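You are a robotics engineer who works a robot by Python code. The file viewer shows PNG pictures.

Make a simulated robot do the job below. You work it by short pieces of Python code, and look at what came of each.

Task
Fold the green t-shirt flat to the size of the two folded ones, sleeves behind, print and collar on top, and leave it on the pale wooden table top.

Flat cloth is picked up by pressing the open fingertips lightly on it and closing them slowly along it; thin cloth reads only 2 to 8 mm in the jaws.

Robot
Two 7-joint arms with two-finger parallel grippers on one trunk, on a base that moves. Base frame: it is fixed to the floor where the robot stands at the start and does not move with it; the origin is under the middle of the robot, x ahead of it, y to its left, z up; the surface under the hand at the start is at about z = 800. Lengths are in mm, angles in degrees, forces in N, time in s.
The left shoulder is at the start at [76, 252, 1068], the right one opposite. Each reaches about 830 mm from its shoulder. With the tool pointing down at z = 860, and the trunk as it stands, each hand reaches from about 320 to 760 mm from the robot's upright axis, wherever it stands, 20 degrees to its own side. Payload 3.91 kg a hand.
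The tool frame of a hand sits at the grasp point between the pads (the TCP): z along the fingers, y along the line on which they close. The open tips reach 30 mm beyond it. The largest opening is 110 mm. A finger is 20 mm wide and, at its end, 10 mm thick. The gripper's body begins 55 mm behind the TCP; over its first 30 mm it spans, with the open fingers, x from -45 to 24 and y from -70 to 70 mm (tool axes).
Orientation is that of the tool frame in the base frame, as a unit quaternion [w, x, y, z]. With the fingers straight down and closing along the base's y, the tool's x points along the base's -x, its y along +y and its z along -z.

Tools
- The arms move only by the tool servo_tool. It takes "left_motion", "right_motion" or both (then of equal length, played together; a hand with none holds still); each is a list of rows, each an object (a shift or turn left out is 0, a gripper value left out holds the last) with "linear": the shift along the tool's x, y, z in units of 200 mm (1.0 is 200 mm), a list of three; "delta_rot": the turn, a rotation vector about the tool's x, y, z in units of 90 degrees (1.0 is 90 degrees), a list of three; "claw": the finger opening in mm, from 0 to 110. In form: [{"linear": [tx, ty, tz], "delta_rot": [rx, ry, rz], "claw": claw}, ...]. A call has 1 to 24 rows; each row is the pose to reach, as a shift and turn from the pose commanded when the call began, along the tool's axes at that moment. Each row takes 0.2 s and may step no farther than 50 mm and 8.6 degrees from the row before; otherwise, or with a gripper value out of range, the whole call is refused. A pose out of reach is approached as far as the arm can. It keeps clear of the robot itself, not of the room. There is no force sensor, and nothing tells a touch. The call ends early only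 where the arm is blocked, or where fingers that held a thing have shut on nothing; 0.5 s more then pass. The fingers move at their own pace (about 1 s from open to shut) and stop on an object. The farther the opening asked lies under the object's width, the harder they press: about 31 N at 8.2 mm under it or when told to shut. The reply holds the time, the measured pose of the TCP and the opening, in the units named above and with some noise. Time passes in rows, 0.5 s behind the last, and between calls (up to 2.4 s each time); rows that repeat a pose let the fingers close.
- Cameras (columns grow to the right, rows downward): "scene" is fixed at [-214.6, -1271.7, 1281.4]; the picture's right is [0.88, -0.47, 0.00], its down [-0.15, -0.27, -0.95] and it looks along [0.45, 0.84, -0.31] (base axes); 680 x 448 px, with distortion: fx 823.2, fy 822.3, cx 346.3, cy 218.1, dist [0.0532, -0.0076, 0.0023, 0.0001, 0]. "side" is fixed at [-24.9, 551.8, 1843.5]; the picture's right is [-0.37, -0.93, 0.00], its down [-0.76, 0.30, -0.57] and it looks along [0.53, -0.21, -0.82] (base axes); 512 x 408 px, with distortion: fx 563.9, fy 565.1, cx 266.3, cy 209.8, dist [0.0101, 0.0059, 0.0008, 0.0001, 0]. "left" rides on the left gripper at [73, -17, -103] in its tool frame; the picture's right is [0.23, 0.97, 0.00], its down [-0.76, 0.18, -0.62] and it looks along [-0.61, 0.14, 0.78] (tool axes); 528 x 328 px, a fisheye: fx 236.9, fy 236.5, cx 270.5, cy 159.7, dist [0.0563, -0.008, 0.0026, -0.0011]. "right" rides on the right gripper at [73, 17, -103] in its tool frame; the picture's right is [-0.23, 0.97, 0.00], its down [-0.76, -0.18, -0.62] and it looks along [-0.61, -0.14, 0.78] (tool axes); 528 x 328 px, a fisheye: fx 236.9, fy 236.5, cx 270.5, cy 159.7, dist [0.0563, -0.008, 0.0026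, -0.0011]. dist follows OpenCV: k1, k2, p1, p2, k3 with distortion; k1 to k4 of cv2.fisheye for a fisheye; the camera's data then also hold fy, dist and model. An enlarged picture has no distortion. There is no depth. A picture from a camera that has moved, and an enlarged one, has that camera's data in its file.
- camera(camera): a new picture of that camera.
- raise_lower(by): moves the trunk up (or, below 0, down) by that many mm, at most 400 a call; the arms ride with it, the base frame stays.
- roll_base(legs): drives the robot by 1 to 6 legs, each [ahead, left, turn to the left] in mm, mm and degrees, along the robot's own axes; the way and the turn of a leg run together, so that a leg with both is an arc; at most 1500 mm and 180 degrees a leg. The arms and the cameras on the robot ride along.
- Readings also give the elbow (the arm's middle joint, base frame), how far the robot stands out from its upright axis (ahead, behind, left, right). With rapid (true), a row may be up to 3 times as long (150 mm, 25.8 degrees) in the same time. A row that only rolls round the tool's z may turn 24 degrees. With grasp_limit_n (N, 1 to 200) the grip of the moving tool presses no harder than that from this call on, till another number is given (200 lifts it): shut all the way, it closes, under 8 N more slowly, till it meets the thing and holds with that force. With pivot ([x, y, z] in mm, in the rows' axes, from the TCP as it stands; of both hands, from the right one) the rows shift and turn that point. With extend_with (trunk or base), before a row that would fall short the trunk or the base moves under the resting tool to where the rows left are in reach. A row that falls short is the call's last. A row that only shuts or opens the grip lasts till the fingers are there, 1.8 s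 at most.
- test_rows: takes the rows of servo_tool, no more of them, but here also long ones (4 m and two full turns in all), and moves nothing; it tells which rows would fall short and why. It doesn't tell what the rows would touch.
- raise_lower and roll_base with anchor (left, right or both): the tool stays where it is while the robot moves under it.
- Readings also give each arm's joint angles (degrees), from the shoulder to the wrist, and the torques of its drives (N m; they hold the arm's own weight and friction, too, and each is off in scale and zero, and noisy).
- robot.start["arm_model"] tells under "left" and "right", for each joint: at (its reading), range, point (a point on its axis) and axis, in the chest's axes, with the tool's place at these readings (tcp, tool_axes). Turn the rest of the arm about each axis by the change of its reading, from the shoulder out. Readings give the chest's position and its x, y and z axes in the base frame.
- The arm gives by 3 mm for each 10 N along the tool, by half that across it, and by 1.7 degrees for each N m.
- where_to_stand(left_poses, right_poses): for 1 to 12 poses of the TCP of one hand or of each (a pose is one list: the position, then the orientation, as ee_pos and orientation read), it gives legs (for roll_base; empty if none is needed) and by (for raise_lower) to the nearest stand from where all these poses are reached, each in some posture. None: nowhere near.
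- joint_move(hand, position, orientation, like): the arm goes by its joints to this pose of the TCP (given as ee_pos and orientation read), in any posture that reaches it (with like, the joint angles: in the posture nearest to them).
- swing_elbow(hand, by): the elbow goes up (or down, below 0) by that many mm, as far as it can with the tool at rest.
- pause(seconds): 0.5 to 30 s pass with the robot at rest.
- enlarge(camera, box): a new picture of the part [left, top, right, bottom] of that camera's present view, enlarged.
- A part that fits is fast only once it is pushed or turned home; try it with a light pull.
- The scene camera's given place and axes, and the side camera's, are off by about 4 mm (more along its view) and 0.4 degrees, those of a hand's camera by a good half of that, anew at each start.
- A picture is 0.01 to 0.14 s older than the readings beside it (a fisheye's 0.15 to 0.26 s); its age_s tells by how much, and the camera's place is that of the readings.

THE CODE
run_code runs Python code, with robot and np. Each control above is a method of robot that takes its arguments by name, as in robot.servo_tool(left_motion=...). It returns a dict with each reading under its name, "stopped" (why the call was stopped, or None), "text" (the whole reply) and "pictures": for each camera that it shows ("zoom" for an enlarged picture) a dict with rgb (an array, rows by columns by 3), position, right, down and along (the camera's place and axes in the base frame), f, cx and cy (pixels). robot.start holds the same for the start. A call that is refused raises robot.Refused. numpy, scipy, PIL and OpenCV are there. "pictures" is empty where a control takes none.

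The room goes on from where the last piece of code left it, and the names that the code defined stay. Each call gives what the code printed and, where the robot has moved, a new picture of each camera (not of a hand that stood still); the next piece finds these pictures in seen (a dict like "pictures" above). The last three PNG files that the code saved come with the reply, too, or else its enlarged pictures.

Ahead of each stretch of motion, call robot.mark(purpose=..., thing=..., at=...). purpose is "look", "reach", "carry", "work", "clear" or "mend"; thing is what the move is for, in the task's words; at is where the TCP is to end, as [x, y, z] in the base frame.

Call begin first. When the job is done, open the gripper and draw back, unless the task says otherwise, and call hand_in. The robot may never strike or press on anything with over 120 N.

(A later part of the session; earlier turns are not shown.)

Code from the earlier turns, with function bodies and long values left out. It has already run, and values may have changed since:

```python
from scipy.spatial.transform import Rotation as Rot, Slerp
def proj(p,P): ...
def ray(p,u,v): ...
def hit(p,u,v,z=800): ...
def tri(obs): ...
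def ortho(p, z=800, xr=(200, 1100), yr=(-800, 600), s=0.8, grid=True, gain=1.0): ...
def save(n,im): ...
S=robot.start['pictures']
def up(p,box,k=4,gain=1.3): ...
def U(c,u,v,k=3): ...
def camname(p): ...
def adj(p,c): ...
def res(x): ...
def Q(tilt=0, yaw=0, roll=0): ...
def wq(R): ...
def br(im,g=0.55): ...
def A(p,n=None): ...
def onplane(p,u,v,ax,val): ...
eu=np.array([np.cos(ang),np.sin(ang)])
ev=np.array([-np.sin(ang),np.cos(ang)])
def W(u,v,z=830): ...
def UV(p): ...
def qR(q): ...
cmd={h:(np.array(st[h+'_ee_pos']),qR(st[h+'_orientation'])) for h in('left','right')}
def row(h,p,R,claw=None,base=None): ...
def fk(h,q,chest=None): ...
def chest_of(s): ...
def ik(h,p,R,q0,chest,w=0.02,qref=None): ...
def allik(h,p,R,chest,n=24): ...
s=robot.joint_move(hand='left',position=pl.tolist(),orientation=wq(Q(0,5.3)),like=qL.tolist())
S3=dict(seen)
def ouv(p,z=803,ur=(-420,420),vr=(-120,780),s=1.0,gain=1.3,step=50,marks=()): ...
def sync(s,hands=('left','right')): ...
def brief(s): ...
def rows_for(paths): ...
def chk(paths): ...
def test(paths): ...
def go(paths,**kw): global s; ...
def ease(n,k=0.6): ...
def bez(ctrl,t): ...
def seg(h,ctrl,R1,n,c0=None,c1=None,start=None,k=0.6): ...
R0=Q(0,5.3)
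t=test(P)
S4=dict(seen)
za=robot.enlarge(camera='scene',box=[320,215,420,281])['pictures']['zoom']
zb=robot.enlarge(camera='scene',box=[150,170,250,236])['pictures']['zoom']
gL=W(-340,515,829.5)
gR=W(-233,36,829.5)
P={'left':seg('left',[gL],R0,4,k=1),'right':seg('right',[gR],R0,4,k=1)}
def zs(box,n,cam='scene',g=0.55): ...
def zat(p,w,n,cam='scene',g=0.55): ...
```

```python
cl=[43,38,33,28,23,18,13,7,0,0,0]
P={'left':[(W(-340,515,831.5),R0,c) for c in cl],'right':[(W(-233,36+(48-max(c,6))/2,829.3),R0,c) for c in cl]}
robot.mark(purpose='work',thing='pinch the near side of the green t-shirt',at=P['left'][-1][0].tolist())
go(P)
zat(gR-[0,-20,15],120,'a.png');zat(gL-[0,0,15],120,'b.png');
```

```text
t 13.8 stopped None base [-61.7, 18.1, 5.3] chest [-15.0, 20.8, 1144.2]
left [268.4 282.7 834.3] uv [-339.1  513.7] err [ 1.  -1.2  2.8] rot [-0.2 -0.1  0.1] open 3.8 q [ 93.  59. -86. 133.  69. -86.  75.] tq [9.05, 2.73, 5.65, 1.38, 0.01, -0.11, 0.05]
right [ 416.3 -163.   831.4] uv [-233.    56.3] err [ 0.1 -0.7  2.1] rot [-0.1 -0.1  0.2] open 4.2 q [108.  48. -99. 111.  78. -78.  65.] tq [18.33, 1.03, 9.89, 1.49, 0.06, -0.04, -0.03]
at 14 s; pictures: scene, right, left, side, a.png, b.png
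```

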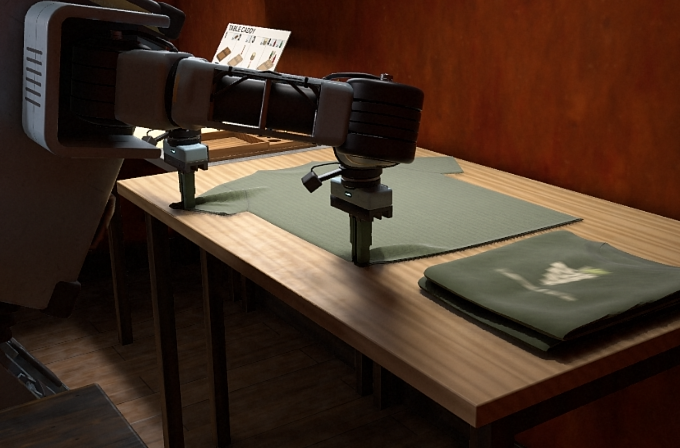

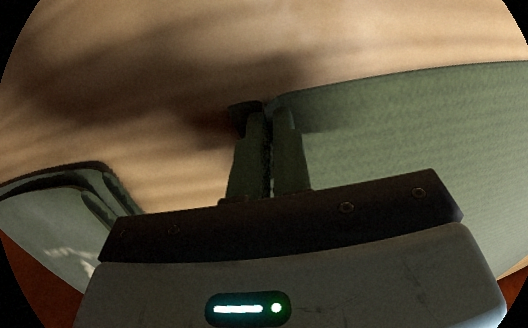

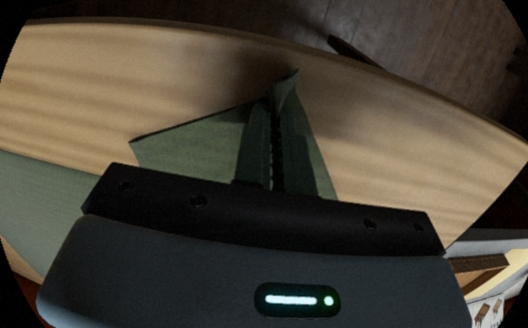

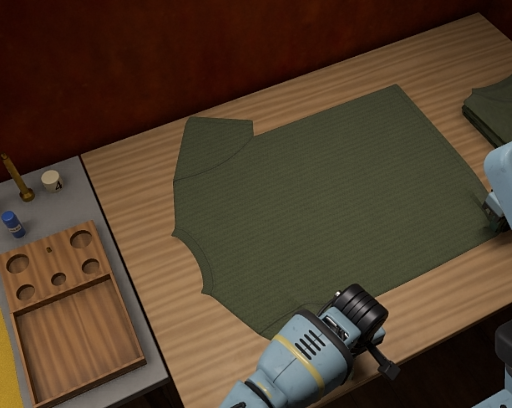

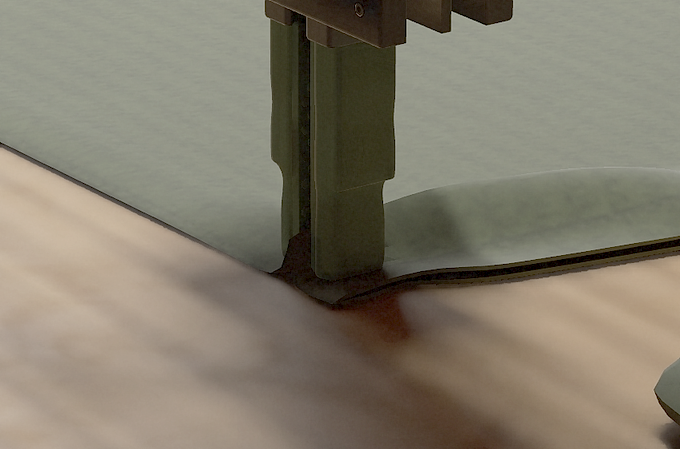

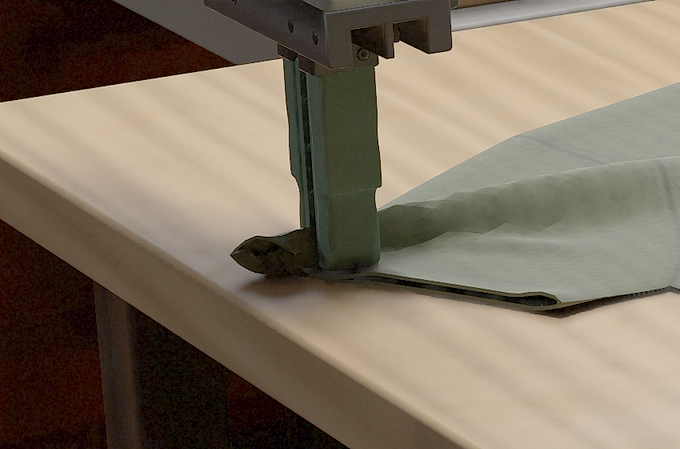

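```python
sc=A(seen['scene'],'scene')
bx=np.array(s['robot x, y, heading'][:2]);print('base uv',UV(bx))
for px in((117,197),(103,225),(88,258),(81,286),(50,308)):
    print(px,[(np.r_[UV(X)-UV(bx),X[2]]).round() for X in (onplane(sc,*px,1,y) for y in(-110,20))])
def tipP(u,v,z,tilt,yaw=5.3,roll=0,d=30):
    R=Q(tilt,yaw,roll);return (W(u,v,z)-R.apply([0,0,d]),R)
def arc(u0,u1,z0,z1,H,a,p=1.45):
    # a in 0..1 along a path between a triangle and a half circle
    th=np.pi*a;c,s_=np.cos(th),np.sin(th);r_=(abs(c)**p+abs(s_)**p)**(-1/p)
    return (u0+u1)/2-(u1-u0)/2*r_*c, z0+(z1-z0)*a+H*r_*s_
def nearL(a):
    u,z=arc(-340,55,804,825,183,a);return tipP(u,513,z,-42*max(0,(a-.1)/.9))
def nearR(a):
    u,z=arc(-233,-52,802,822,82,a);return tipP(u,57,z,-42*max(0,(a-.1)/.9))
aa=0.66*ease(15,0.7)
P={'left':[nearL(a) for a in aa],'right':[nearR(a) for a in aa]}
print(P['left'][-1][0],P['right'][-1][0])
t=test(P)
if 'short' not in t['text']:
    robot.mark(purpose='work',thing='fold the near side and sleeve of the green t-shirt',at=P['left'][-1][0].tolist())
    go(P)
```

```text
base uv [-692.22720549  280.74168907]
(117, 197) [array([  91., -137.,  955.]), array([131., -10., 918.])]
(103, 225) [array([  67., -135.,  916.]), array([105.,  -8., 875.])]
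(88, 258) [array([  42., -133.,  870.]), array([ 77.,  -5., 824.])]
(81, 286) [array([  28., -131.,  829.]), array([ 62.,  -4., 779.])]
(50, 308) [array([ -17., -127.,  805.]), array([ 11.,   1., 752.])]
[562.26914426 309.23941621 988.48281055] [ 558.39981369 -149.07743901  906.51867783]
left 15 max step 35.7 2.8
right 15 max step 17.1 2.8
left hand would fall short: row 14, 15 (row 14: joint 6 at its end (1 is at the shoulder); short by 12.0 mm and 1.0 degrees; no clear posture reaches the last pose from here; it does with the base 100.0 mm ahead and 0.0 to the left; it does with the tool turned by [3.0, -30.0, 0.0] degrees about the base axes; with extend_with the robot looks for a place from which the rows are in reach)
at 14 s; pictures: scene, side
```

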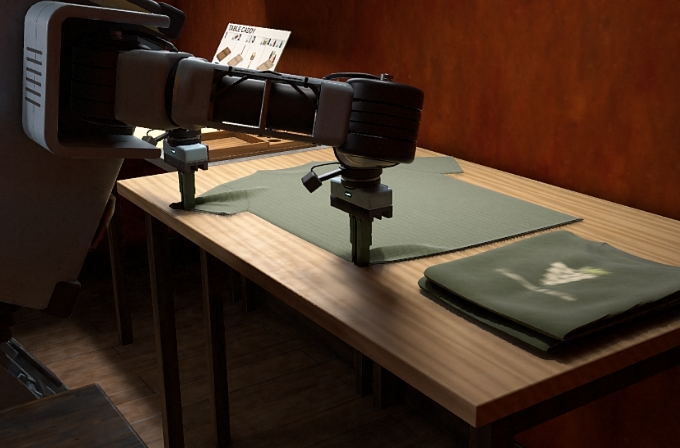

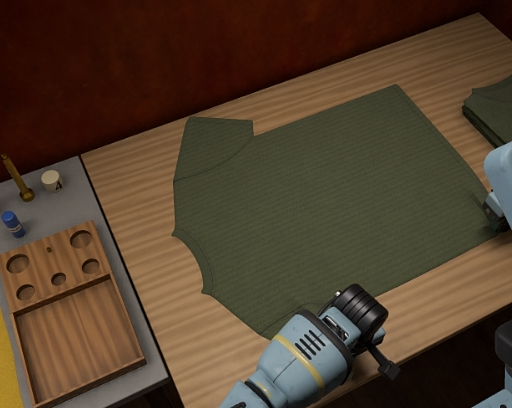

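```python
CH=chest_of(s)
def shifted(CH,du=0,dv=0,dz=0): return (CH[0]+np.r_[du*eu+dv*ev,dz],CH[1])
C2=shifted(CH,237)
for nm,ch,h,u,v,z in(('L end',C2,'left',55,513,825),('R end',C2,'right',-52,57,822),('L mid',CH,'left',-60,513,965),('L mid2',C2,'left',-60,513,965),('R mid2',C2,'right',-105,57,880),('L far',C2,'left',340,515,803),('R far',C2,'right',233,40,803)):
    for tl in ((0,-10,-20,-30,-40) if 'far' not in nm else (10,20,25,30,35,40)):
        q,e=ik(h,*tipP(u,v,z,tl),s[h+'_joint angles'],ch,w=0.005);print(nm,tl,q.round(),round(e,1))
```

```text
L end 0 [ 96.  45. -77. 101.  75. -91.  54.] 0.0
L end -10 [ 99.  41. -80.  91.  84. -95.  49.] 0.0
L end -20 [102.  36. -84.  79.  93. -99.  44.] 0.0
L end -30 [ 102.   30.  -85.   66.   97. -107.   38.] 0.0
L end -40 [ 103.   22.  -90.   51.  103. -113.   31.] 0.0
R end 0 [ 111.   53. -101.  124.   78.  -79.   73.] 0.0
R end -10 [110.  50. -99. 116.  89. -83.  66.] 0.0
R end -20 [110.  47. -99. 107.  98. -87.  60.] 0.0
R end -30 [ 109.   42. -101.   98.  107.  -92.   54.] 0.0
R end -40 [ 110.   38. -105.   88.  116.  -97.   49.] 0.0
L mid 0 [ 108.   26.  -62.   66.   72. -108.   34.] 0.0
L mid -10 [ 112.   20.  -66.   49.   76. -112.   27.] 0.0
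L mid -20 [ 120.    4.  -91.   11.   94. -113.    8.] 1.2
L mid -30 [ 123.    2. -139.   11.  142. -113.    6.] 27.5
L mid -40 [ 125.    3. -145.   17.  149. -113.    7.] 54.0
L mid2 0 [ 104.   54.  -65.  128.   93. -106.   73.] 0.0
L mid2 -10 [ 102.   50.  -63.  120.   99. -112.   71.] 0.0
L mid2 -20 [ 111.   49.  -76.  112.  108. -109.   67.] 0.0
L mid2 -30 [ 115.   47.  -84.  104.  116. -110.   63.] 0.0
L mid2 -40 [ 119.   43.  -93.   96.  124. -112.   59.] 0.0
R mid2 0 [118.  58. -99. 137.  84. -84.  80.] 0.0
R mid2 -10 [115.  55. -96. 130.  94. -88.  74.] 0.0
R mid2 -20 [114.  53. -95. 122. 103. -92.  69.] 0.0
R mid2 -30 [114.  49. -98. 113. 111. -95.  64.] 0.0
R mid2 -40 [ 114.   46. -101.  105.  119.  -98.   59.] 0.0
L far 10 [106.   4. -81.  11.  77. -62.   8.] 45.1
L far 20 [104.   3. -74.  11.  70. -57.   8.] 19.5
L far 25 [103.   3. -74.  11.  69. -54.   8.] 7.2
L far 30 [102.  11. -83.  26.  70. -51.  19.] 0.0
L far 35 [ 98.  16. -76.  39.  56. -49.  28.] 0.0
L far 40 [ 98.  20. -80.  46.  52. -45.  37.] 0.0
R far 10 [106.  25. -91.  54.  80. -71.  31.] 0.0
R far 20 [106.  32. -94.  69.  71. -62.  43.] 0.0
R far 25 [106.  34. -96.  74.  65. -58.  49.] 0.0
R far 30 [105.  36. -96.  79.  58. -56.  55.] 0.0
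R far 35 [105.  38. -97.  83.  50. -53.  61.] 0.0
R far 40 [103.  39. -98.  86.  42. -51.  68.] 0.0
at 14 s; pictures: none, as the robot has not moved
```

```python
def tl(a): return np.interp(a,[0,0.1,0.63,0.8,1],[0,0,-8,-20,-32])
def nearL(a):
    u,z=arc(-340,55,804,825,183,a);return tipP(u,513,z,tl(a))
def nearR(a):
    u,z=arc(-233,-52,802,822,82,a);return tipP(u,57,z,tl(a))
aa=0.63*ease(14,0.7)
P={'left':[nearL(a) for a in aa],'right':[nearR(a) for a in aa]}
t=test(P)
if 'short' not in t['text']:
    robot.mark(purpose='work',thing='fold the near side and sleeve of the green t-shirt',at=P['left'][-1][0].tolist())
    go(P)
    save('a.png',ouv(A(seen['side'],'side'),gain=1.6));zat(W(-100,280,880),400,'b.png')
```

```text
left 14 max step 35.1 0.9
right 14 max step 16.5 0.9
every row is in reach
t 17.1 stopped None base [-61.7, 18.1, 5.3] chest [-14.9, 21.0, 1146.5]
left [ 539.4  308.1 1000.2] uv [-66.9 514. ] err [-0.1  1.   0.3] rot [ 0.  -0.2 -0. ] open 3.8 q [ 120.   26.  -86.   58.   94. -103.   33.] tq [20.57, 0.31, 7.73, 0.2, -0.11, -0.07, 0.03]
right [ 542.8 -150.2  912.1] uv [-105.9   57.3] err [-0.3  0.3 -0.8] rot [-0.2  0.  -0.1] open 3.8 q [115.  32. -94.  73.  95. -91.  41.] tq [27.87, 0.93, 11.34, 0.26, -0.04, -0.31, 0.03]
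at 18 s; pictures: scene, right, left, side, a.png, b.png
```

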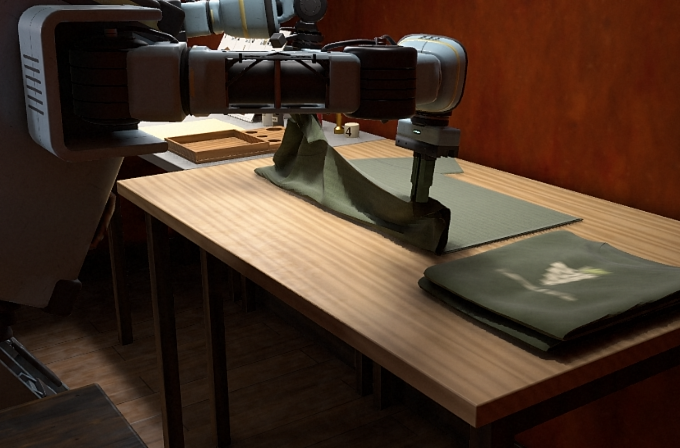

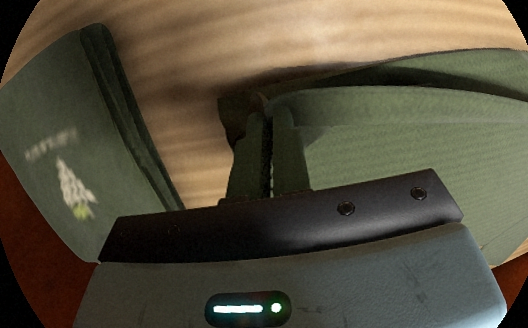

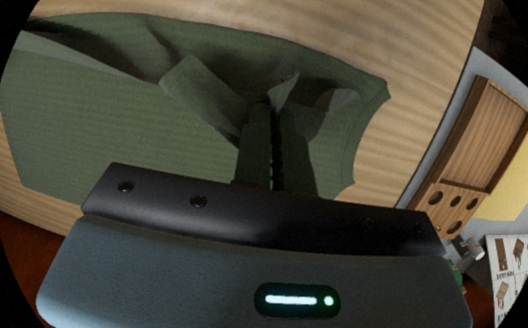

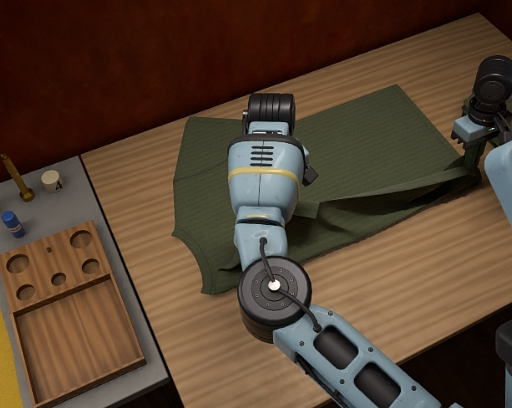

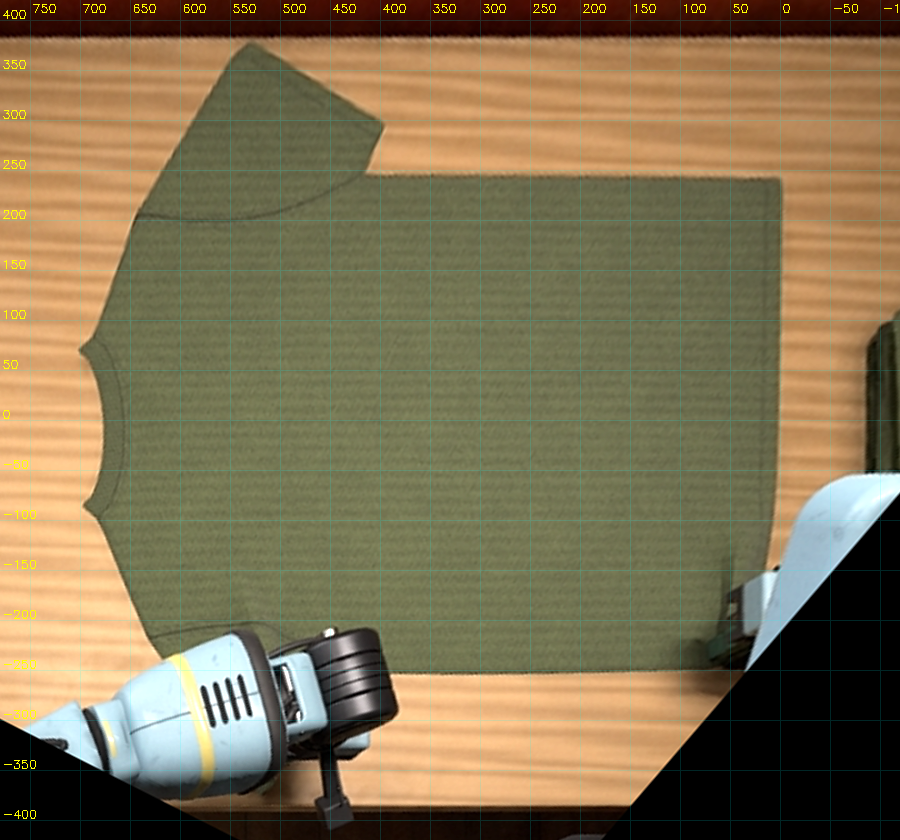

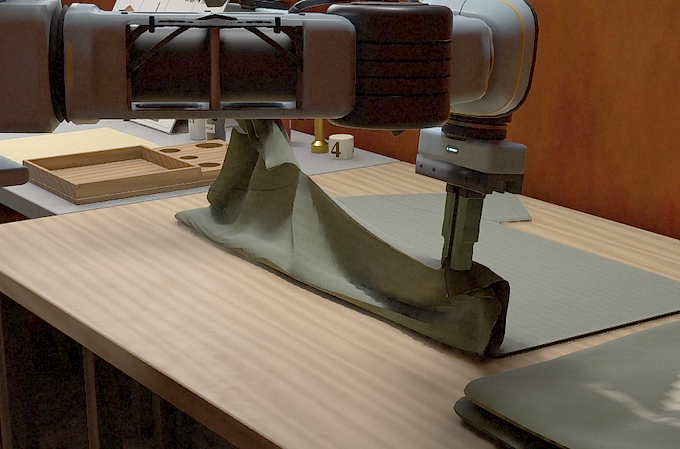

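```python
save('a.png',ouv(A(seen['side'],'side'),gain=1.6))
robot.mark(purpose='work',thing='fold the near side and sleeve of the green t-shirt',at=cmd['left'][0].tolist())
s=robot.roll_base(legs=[[235,0,0]],anchor='both');brief(s);print(s['text'][-300:])
```

```text
t 23.4 stopped None base [175.8, 39.8, 5.5] chest [217.8, 43.5, 1145.3]
left [ 537.5  308.9 1000.4] uv [-68.7 514.9] err [-2.   1.8  0.5] rot [-0.1 -0.2  0.2] open 3.8 q [ 118.   55.  -82.  124.  104. -100.   70.] tq [13.1, -0.02, 8.18, -0.69, -0.06, -0.09, 0.06]
right [ 542.6 -149.6  912.6] uv [-106.    57.9] err [-0.5  0.9 -0.3] rot [ 0.  0. -0.] open 3.8 q [114.  57. -94. 132.  92. -88.  76.] tq [16.47, 0.79, 10.55, 0.85, -0.04, -0.22, -0.06]
, -0.06]
right_elbow: [493.1, -444.9, 1123.0]
trunk travel left (down, up): [-400.0, 115.0]
robot x, y, heading: [175.8, 39.8, 5.5]
stands out: [470.0, 290.0, 570.0, 580.0]
chest position: [217.8, 43.5, 1145.3]
chest axes: [[0.8884, 0.0863, -0.4509], [-0.0968, 0.9953, 0.0], [0.4488, 0.0437, 0.8926]]
at 24 s; pictures: scene, side, a.png
```

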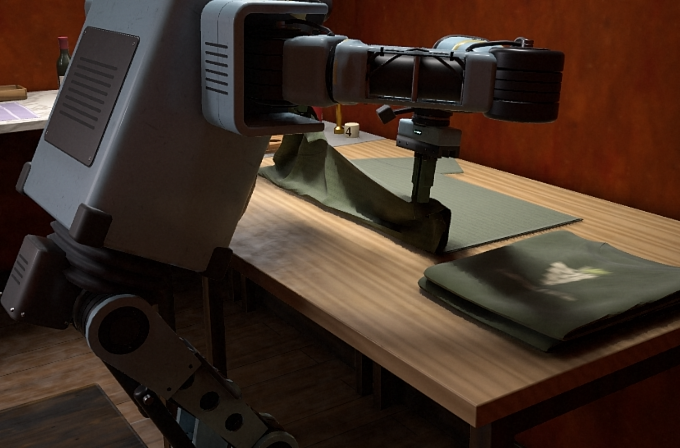

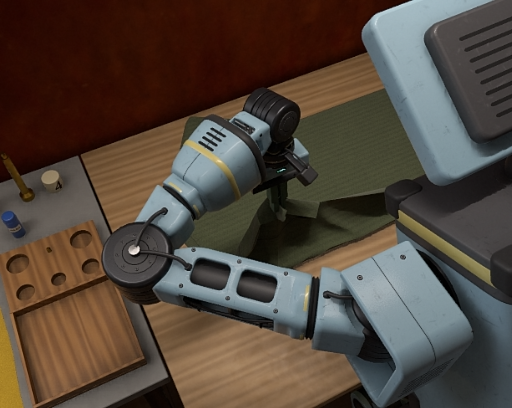

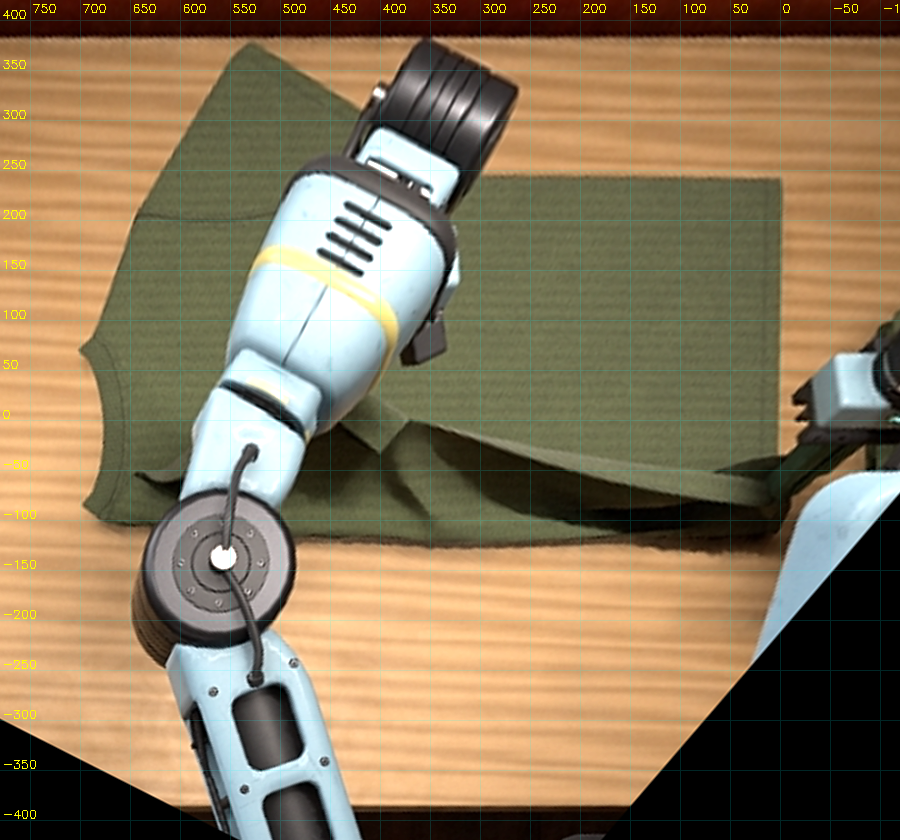

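```python
sync(s)
def tipseg(h,ctrl,tilt0,tilt1,n,k=0.7,claw=None,yaw=5.3):
    p0,Rc=cmd[h];t0=p0+Rc.apply([0,0,30]);C=[np.r_[UV(t0),t0[2]]]+[np.array(c,float) for c in ctrl]
    return [tipP(*bez(C,a),tilt0+(tilt1-tilt0)*a,yaw)+(claw,) for a in ease(n,k)]
P={'left':tipseg('left',[(-20,513,910),(12,513,848)],-8,-33,9),'right':tipseg('right',[(-92,55,860),(-80,52,832)],-8,-33,9)}
def look(names=('side',),**kw):
    for n,f in zip(names,'abc'):
        p=robot.camera(camera=n)['pictures'][n];LAST[n]=p
        save(f+'.png',ouv(A(p,n) if n in('side','scene') else p,gain=1.6,**kw))
LAST={}
t=test(P)
if 'short' not in t['text']:
    robot.mark(purpose='work',thing='fold the near side and sleeve of the green t-shirt',at=P['left'][-1][0].tolist())
    go(P);look(('side','scene'),z=806,ur=(-250,400));zat(W(-60,280,830),330,'c.png')
```

```text
left 9 max step 23.9 3.7
right 9 max step 10.5 3.7
every row is in reach
t 26.8 stopped None base [175.8, 39.8, 5.5] chest [218.3, 43.3, 1146.2]
left [634.4 315.9 872.8] uv [ 28.4 513. ] err [ 0.1 -0.  -0.4] rot [ 0.2  0.  -0.1] open 3.8 q [ 106.   35.  -90.   77.  105. -106.   45.] tq [17.89, 0.61, 8.43, 0.66, 0.34, -0.54, -0.01]
right [ 585.  -151.7  856.9] uv [-64.   51.9] err [-0.3 -0.1 -0.3] rot [ 0.  -0.1  0.1] open 3.8 q [106.  46. -96. 102. 107. -96.  57.] tq [21.86, 1.24, 11.42, 1.44, 0.19, -0.57, 0.0]
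at 29 s; pictures: scene, right, left, side, a.png, b.png, c.png
```

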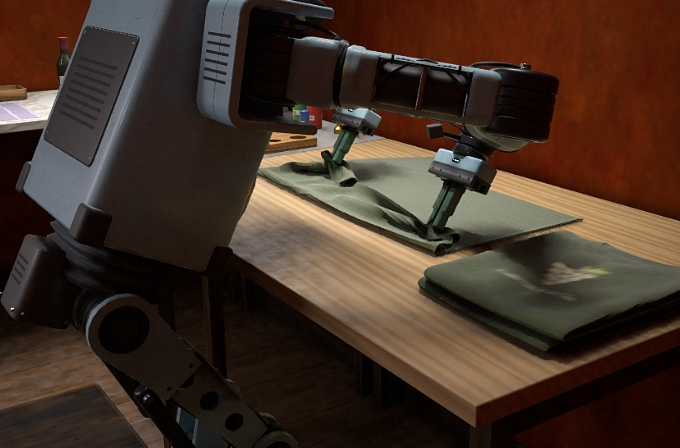

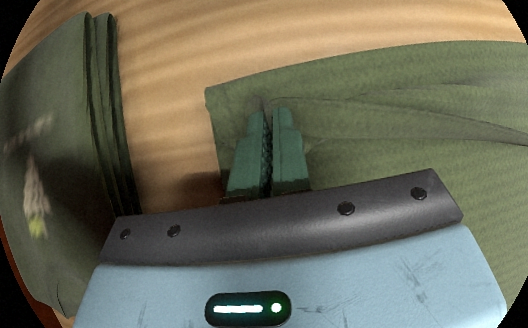

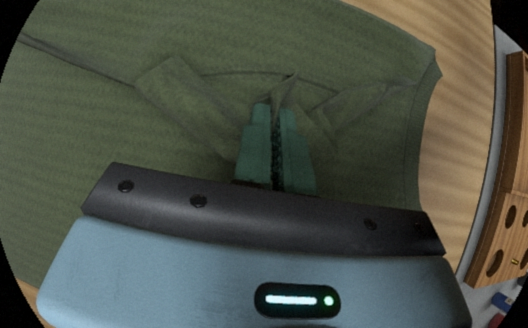

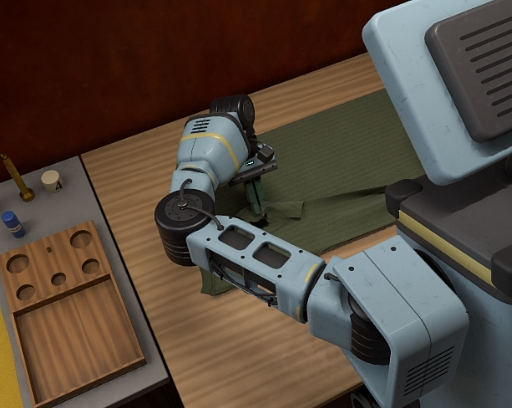

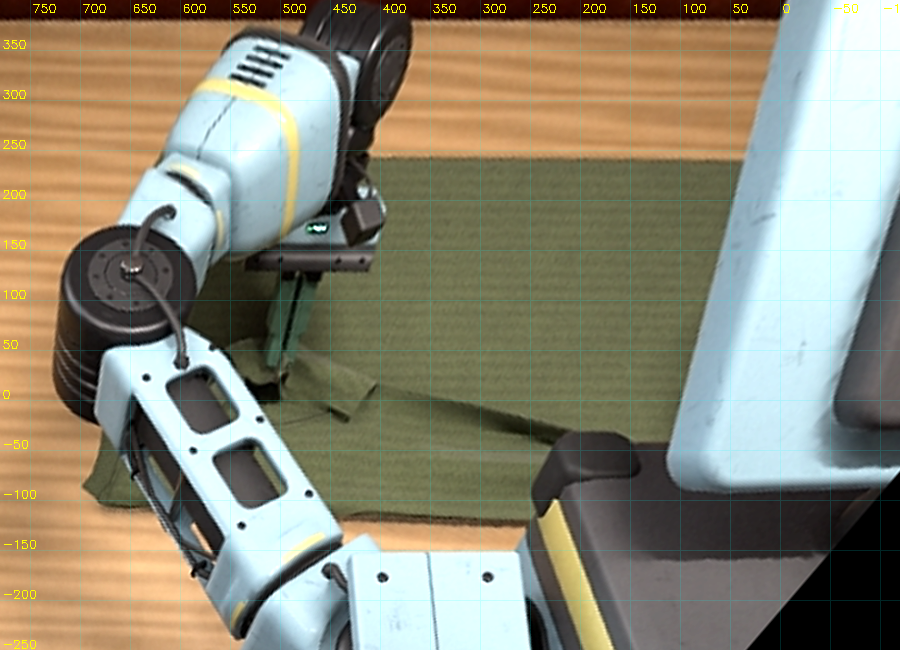

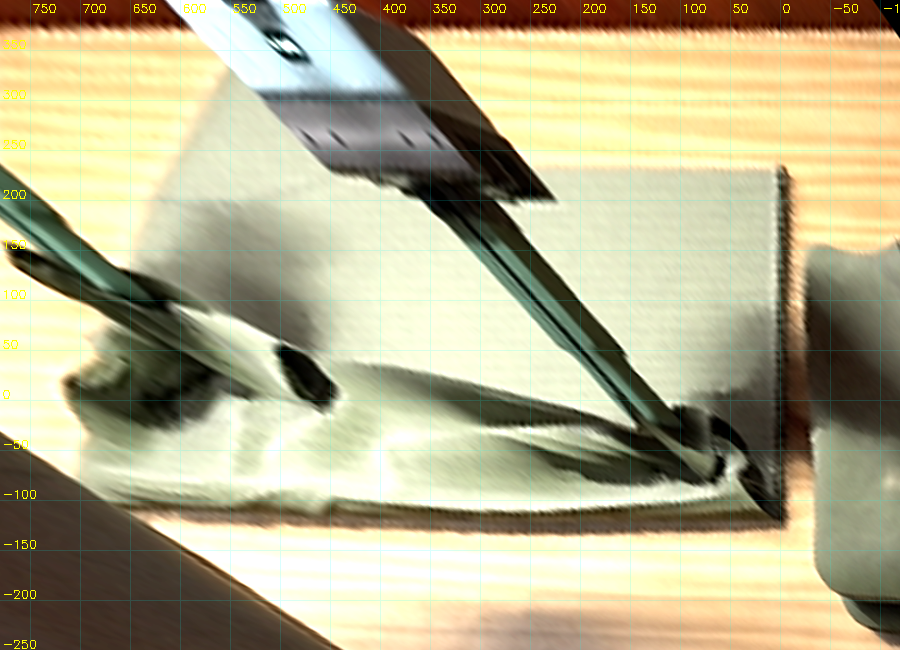

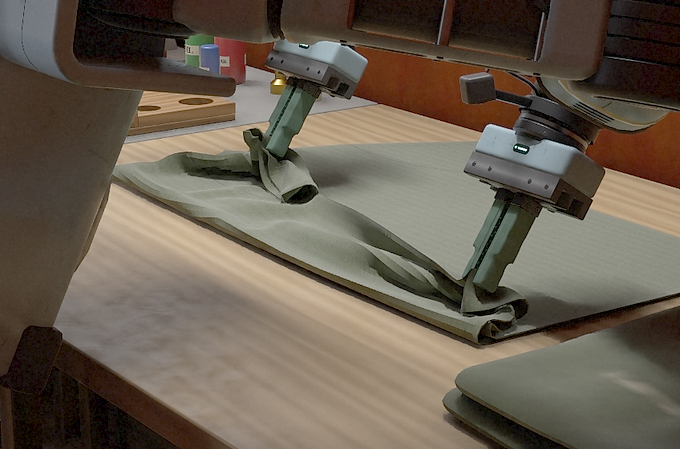

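```python
S5=dict(seen)
save('a.png',np.vstack([ouv(S5['left'],z=810,ur=(-200,130),vr=(-50,750),s=1.3,gain=1.7),ouv(S5['right'],z=810,ur=(-200,130),vr=(-50,750),s=1.3,gain=1.4)]))
zat(W(-70,60,825),130,'b.png');zat(W(-10,520,835),140,'c.png');
```

```text
at 33 s; pictures: a.png, b.png, c.png
```

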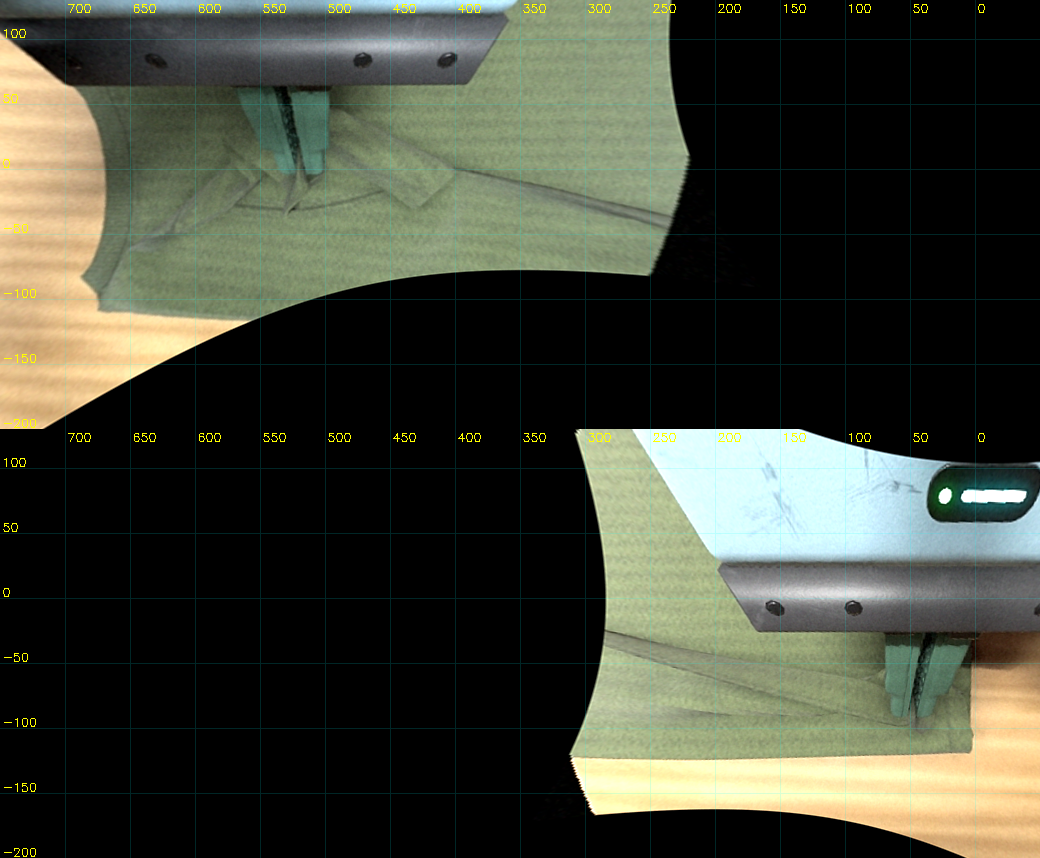

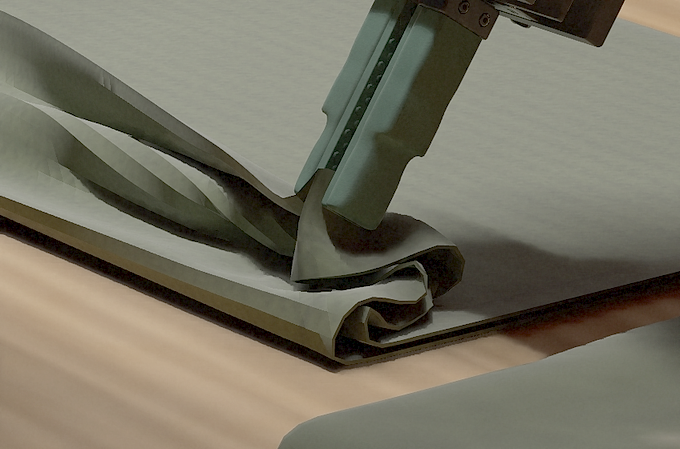

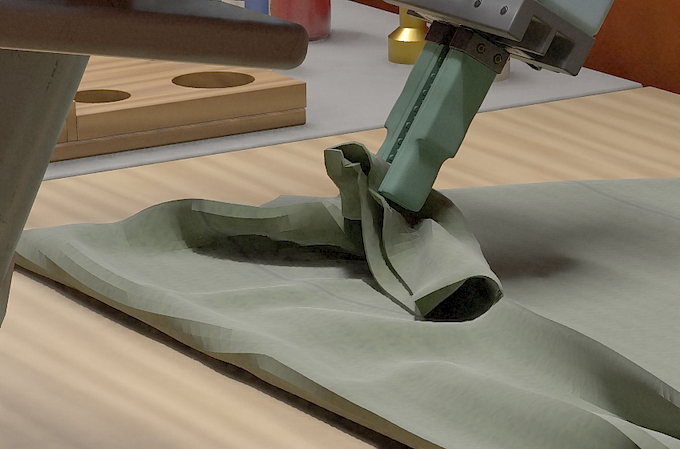

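```python
from scipy.interpolate import CubicSpline
def tipspl(h,wp,tilts,n,k=0.7,claws=None,yaw=5.3):
    p0,Rc=cmd[h];t0=p0+Rc.apply([0,0,30]);C=np.array([np.r_[UV(t0),t0[2]]]+[np.array(c,float) for c in wp])
    x=np.linspace(0,1,len(C));cs=CubicSpline(x,C,bc_type='natural')
    return [tipP(*cs(a),np.interp(a,np.linspace(0,1,len(tilts)),tilts),yaw)+(None if claws is None else float(np.interp(a,np.linspace(0,1,len(claws)),claws)),) for a in ease(n,k)]
P={'left':tipspl('left',[(-45,516,930),(-140,518,955),(-228,518,902)],[-33,-27,-30,-36],14),
   'right':tipspl('right',[(-108,55,862),(-152,56,866),(-196,56,840)],[-33,-30,-30,-33],14)}
t=test(P)
if 'short' not in t['text']:
    robot.mark(purpose='mend',thing='near fold of the green t-shirt',at=P['left'][-1][0].tolist())
    s=go(P);p=s['pictures']
    save('a.png',np.vstack([ouv(p[h],z=805,ur=(-330,30),vr=(-50,750),s=1.2,gain=1.6) for h in('left','right')]));save('b.png',ouv(A(p['side'],'side'),gain=1.6));zat(W(-160,280,830),330,'c.png')
```

```text
left 14 max step 28.9 1.6
right 14 max step 13.3 0.8
every row is in reach
t 39.3 stopped None base [175.9, 39.8, 5.5] chest [218.7, 43.4, 1144.7]
left [396.6 299.  926.4] uv [-209.9  518.1] err [0.4 0.1 0.1] rot [ 0.1  0.3 -0.1] open 3.8 q [110.  60. -94. 135. 115. -95.  75.] tq [10.82, 1.22, 7.45, 1.01, 0.48, -0.22, 0.06]
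right [ 470.2 -158.3  865.1] uv [-178.9   56. ] err [ 0.8  0.  -0.1] rot [ 0.1 -0.2 -0.2] open 3.8 q [104.  55. -98. 128. 105. -90.  72.] tq [16.57, 1.75, 9.8, 1.87, 0.29, -0.49, -0.06]
Traceback (most recent call last):
  File "code26", line 12, in <module>
    save('a.png',np.vstack([ouv(p[h],z=805,ur=(-330,30),vr=(-50,750),s=1.2,gain=1.6) for h in('left','right')]));save('b.png',ouv(A(p['side'],'side'),gain=1.6));zat(W(-160,280,830),330,'c.png')
                                ~^^^
KeyError: 'left'
at 40 s; pictures: scene, right, left, side
```

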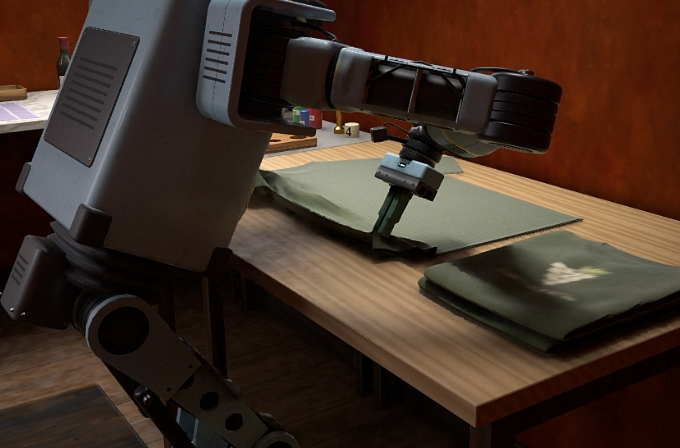

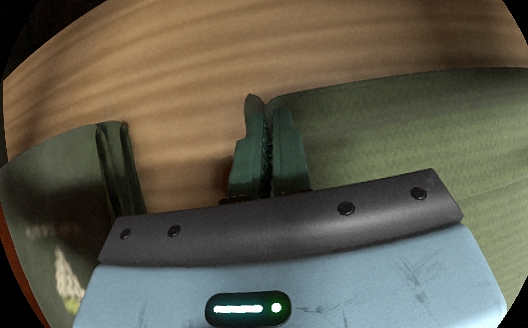

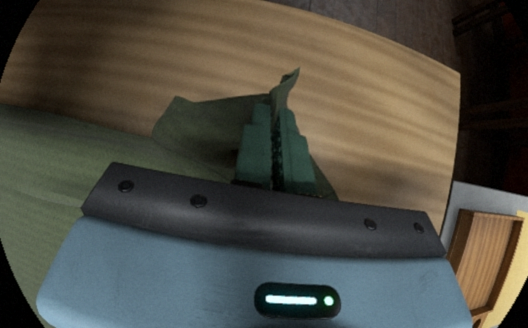

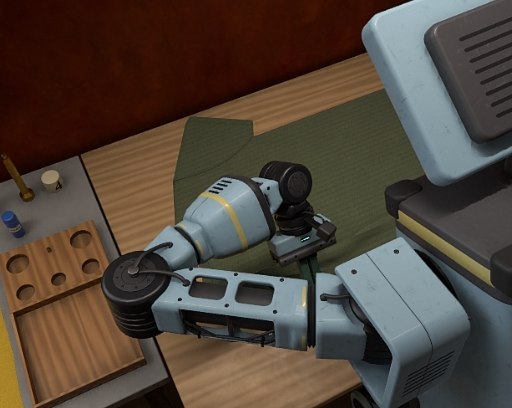

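```python
P={'left':tipspl('left',[(-150,521,942),(-62,523,927),(8,524,862)],[-36,-30,-30,-36],14),
   'right':tipspl('right',[(-152,57,860),(-110,58,853),(-78,58,832)],[-33,-36,-42,-48],14)}
def views(z=810,ur=(-220,130),zoom=None):
    p={n:robot.camera(camera=n)['pictures'][n] for n in('left','right','side')};LAST.update(p)
    save('a.png',np.vstack([ouv(p[h],z=z,ur=ur,vr=(-50,750),s=1.2,gain=1.6) for h in('left','right')]));save('b.png',ouv(A(p['side'],'side'),z=z,gain=1.6))
    if zoom is not None: zat(zoom[0],zoom[1],'c.png')
t=test(P)
if 'short' not in t['text']:
    robot.mark(purpose='work',thing='fold the near side and sleeve of the green t-shirt',at=P['left'][-1][0].tolist())
    s=go(P);views(zoom=(W(-60,280,830),300))
```

```text
left 14 max step 26.5 1.6
right 14 max step 13.3 1.7
every row is in reach
t 43.5 stopped None base [175.9, 39.8, 5.5] chest [218.6, 43.3, 1144.5]
left [630.  326.4 886. ] uv [ 25.  523.8] err [-0.6 -0.2 -0.3] rot [-0.1 -0.2  0. ] open 3.8 q [ 112.   35.  -98.   77.  112. -105.   42.] tq [18.89, 0.99, 8.63, -0.11, 0.1, -0.4, 0.12]
right [ 592.6 -144.8  851.8] uv [-55.8  58.1] err [-0.1  0.1 -0.3] rot [ 0.  -0.2  0.3] open 3.8 q [ 104.   38.  -97.   88.  117. -105.   51.] tq [23.48, 1.03, 11.13, 0.71, 0.29, -0.83, -0.03]
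at 46 s; pictures: scene, right, left, side, a.png, b.png, c.png
```

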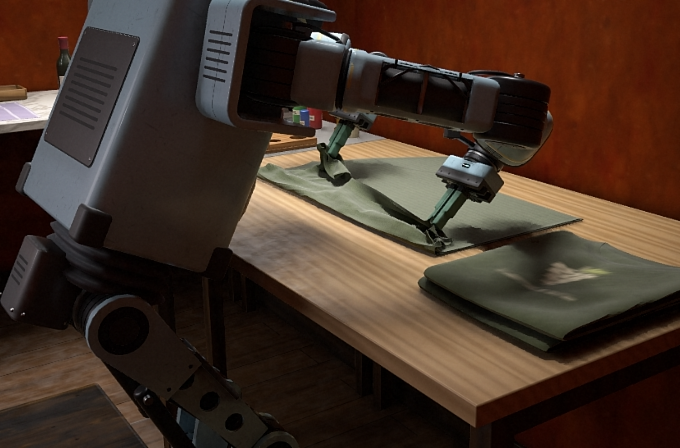

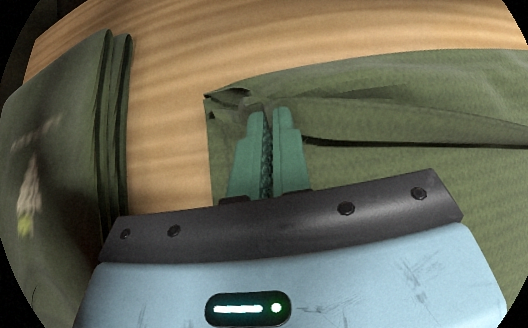

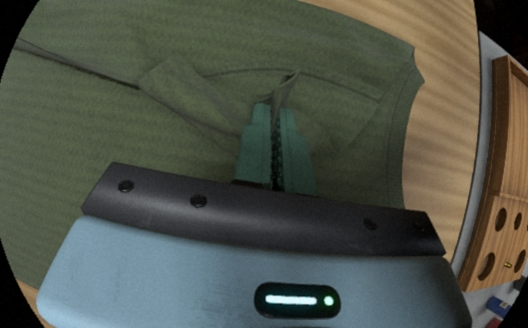

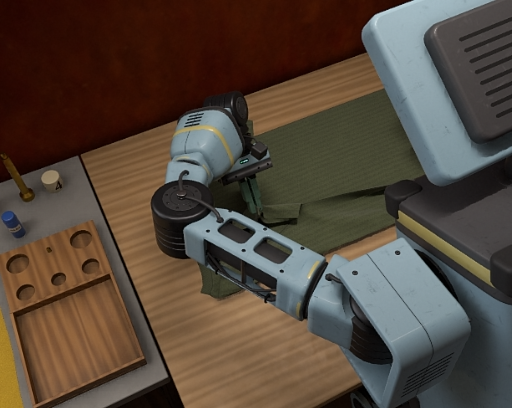

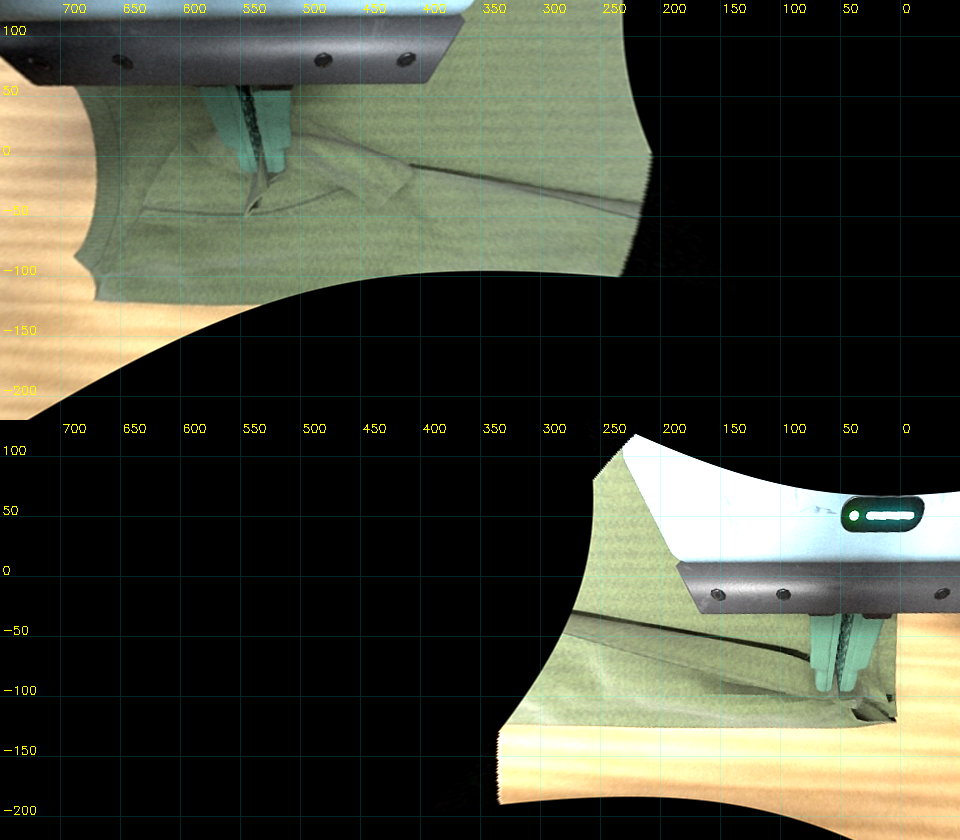

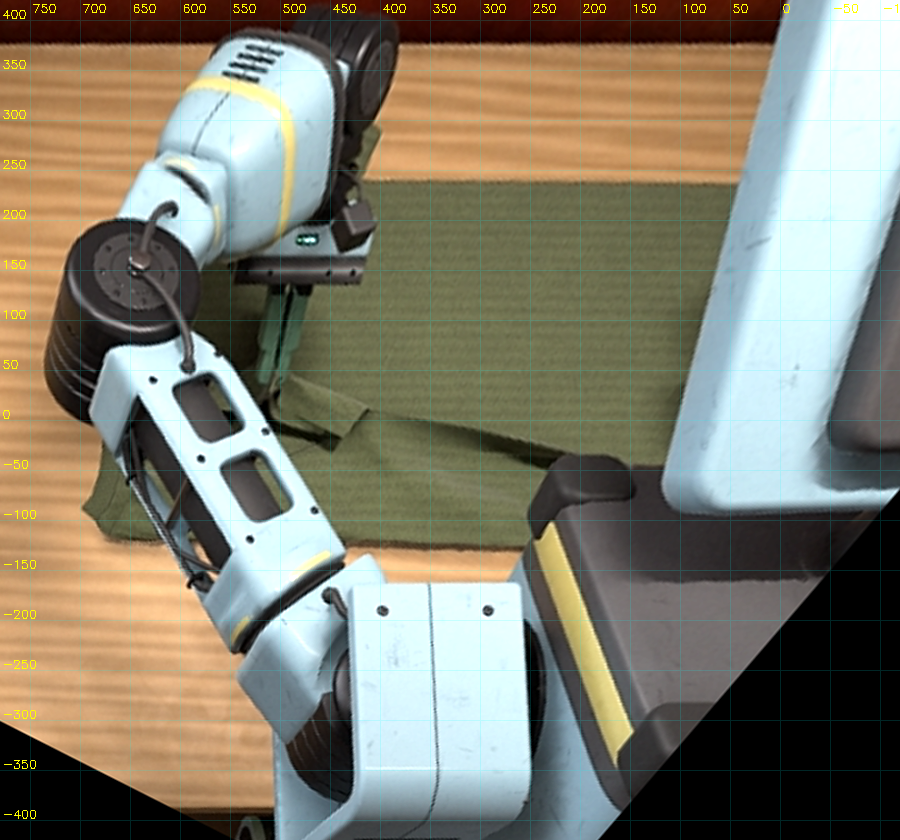

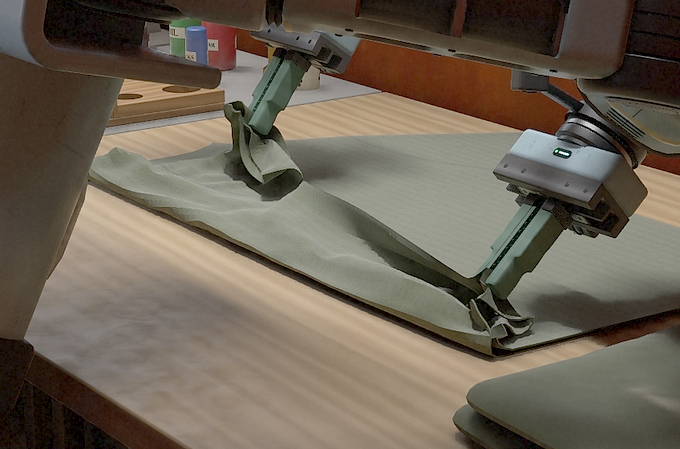

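```python
P={'left':tipspl('left',[(35,514,848),(58,507,828)],[-36,-39],6),
   'right':tipspl('right',[(-62,58,831),(-46,58,825)],[-48,-52],6)}
t=test(P)
if 'short' not in t['text']:
    robot.mark(purpose='work',thing='fold the near side and sleeve of the green t-shirt',at=P['left'][-1][0].tolist())
    s=go(P);views(zoom=(W(-40,280,830),280))
```

```text
left 6 max step 14.2 0.7
right 6 max step 7.7 0.9
every row is in reach
t 49.0 stopped None base [175.9, 39.8, 5.5] chest [218.3, 43.2, 1146.2]
left [682.9 314.  851.1] uv [ 76.5 506.6] err [-0.3 -0.4 -0.2] rot [ 0.  -0.1 -0.1] open 3.8 q [ 107.   21.  -99.   49.  110. -109.   29.] tq [20.33, 0.5, 6.87, 0.1, 0.06, -0.39, 0.06]
right [ 625.8 -142.4  843.6] uv [-22.5  57.4] err [-0.1 -0.6  0.1] rot [-0.2 -0.3  0. ] open 3.8 q [ 105.   32. -102.   74.  120. -108.   44.] tq [26.32, 1.02, 10.59, 0.67, 0.22, -0.9, 0.0]
at 49 s; pictures: scene, right, left, side, a.png, b.png, c.png
```

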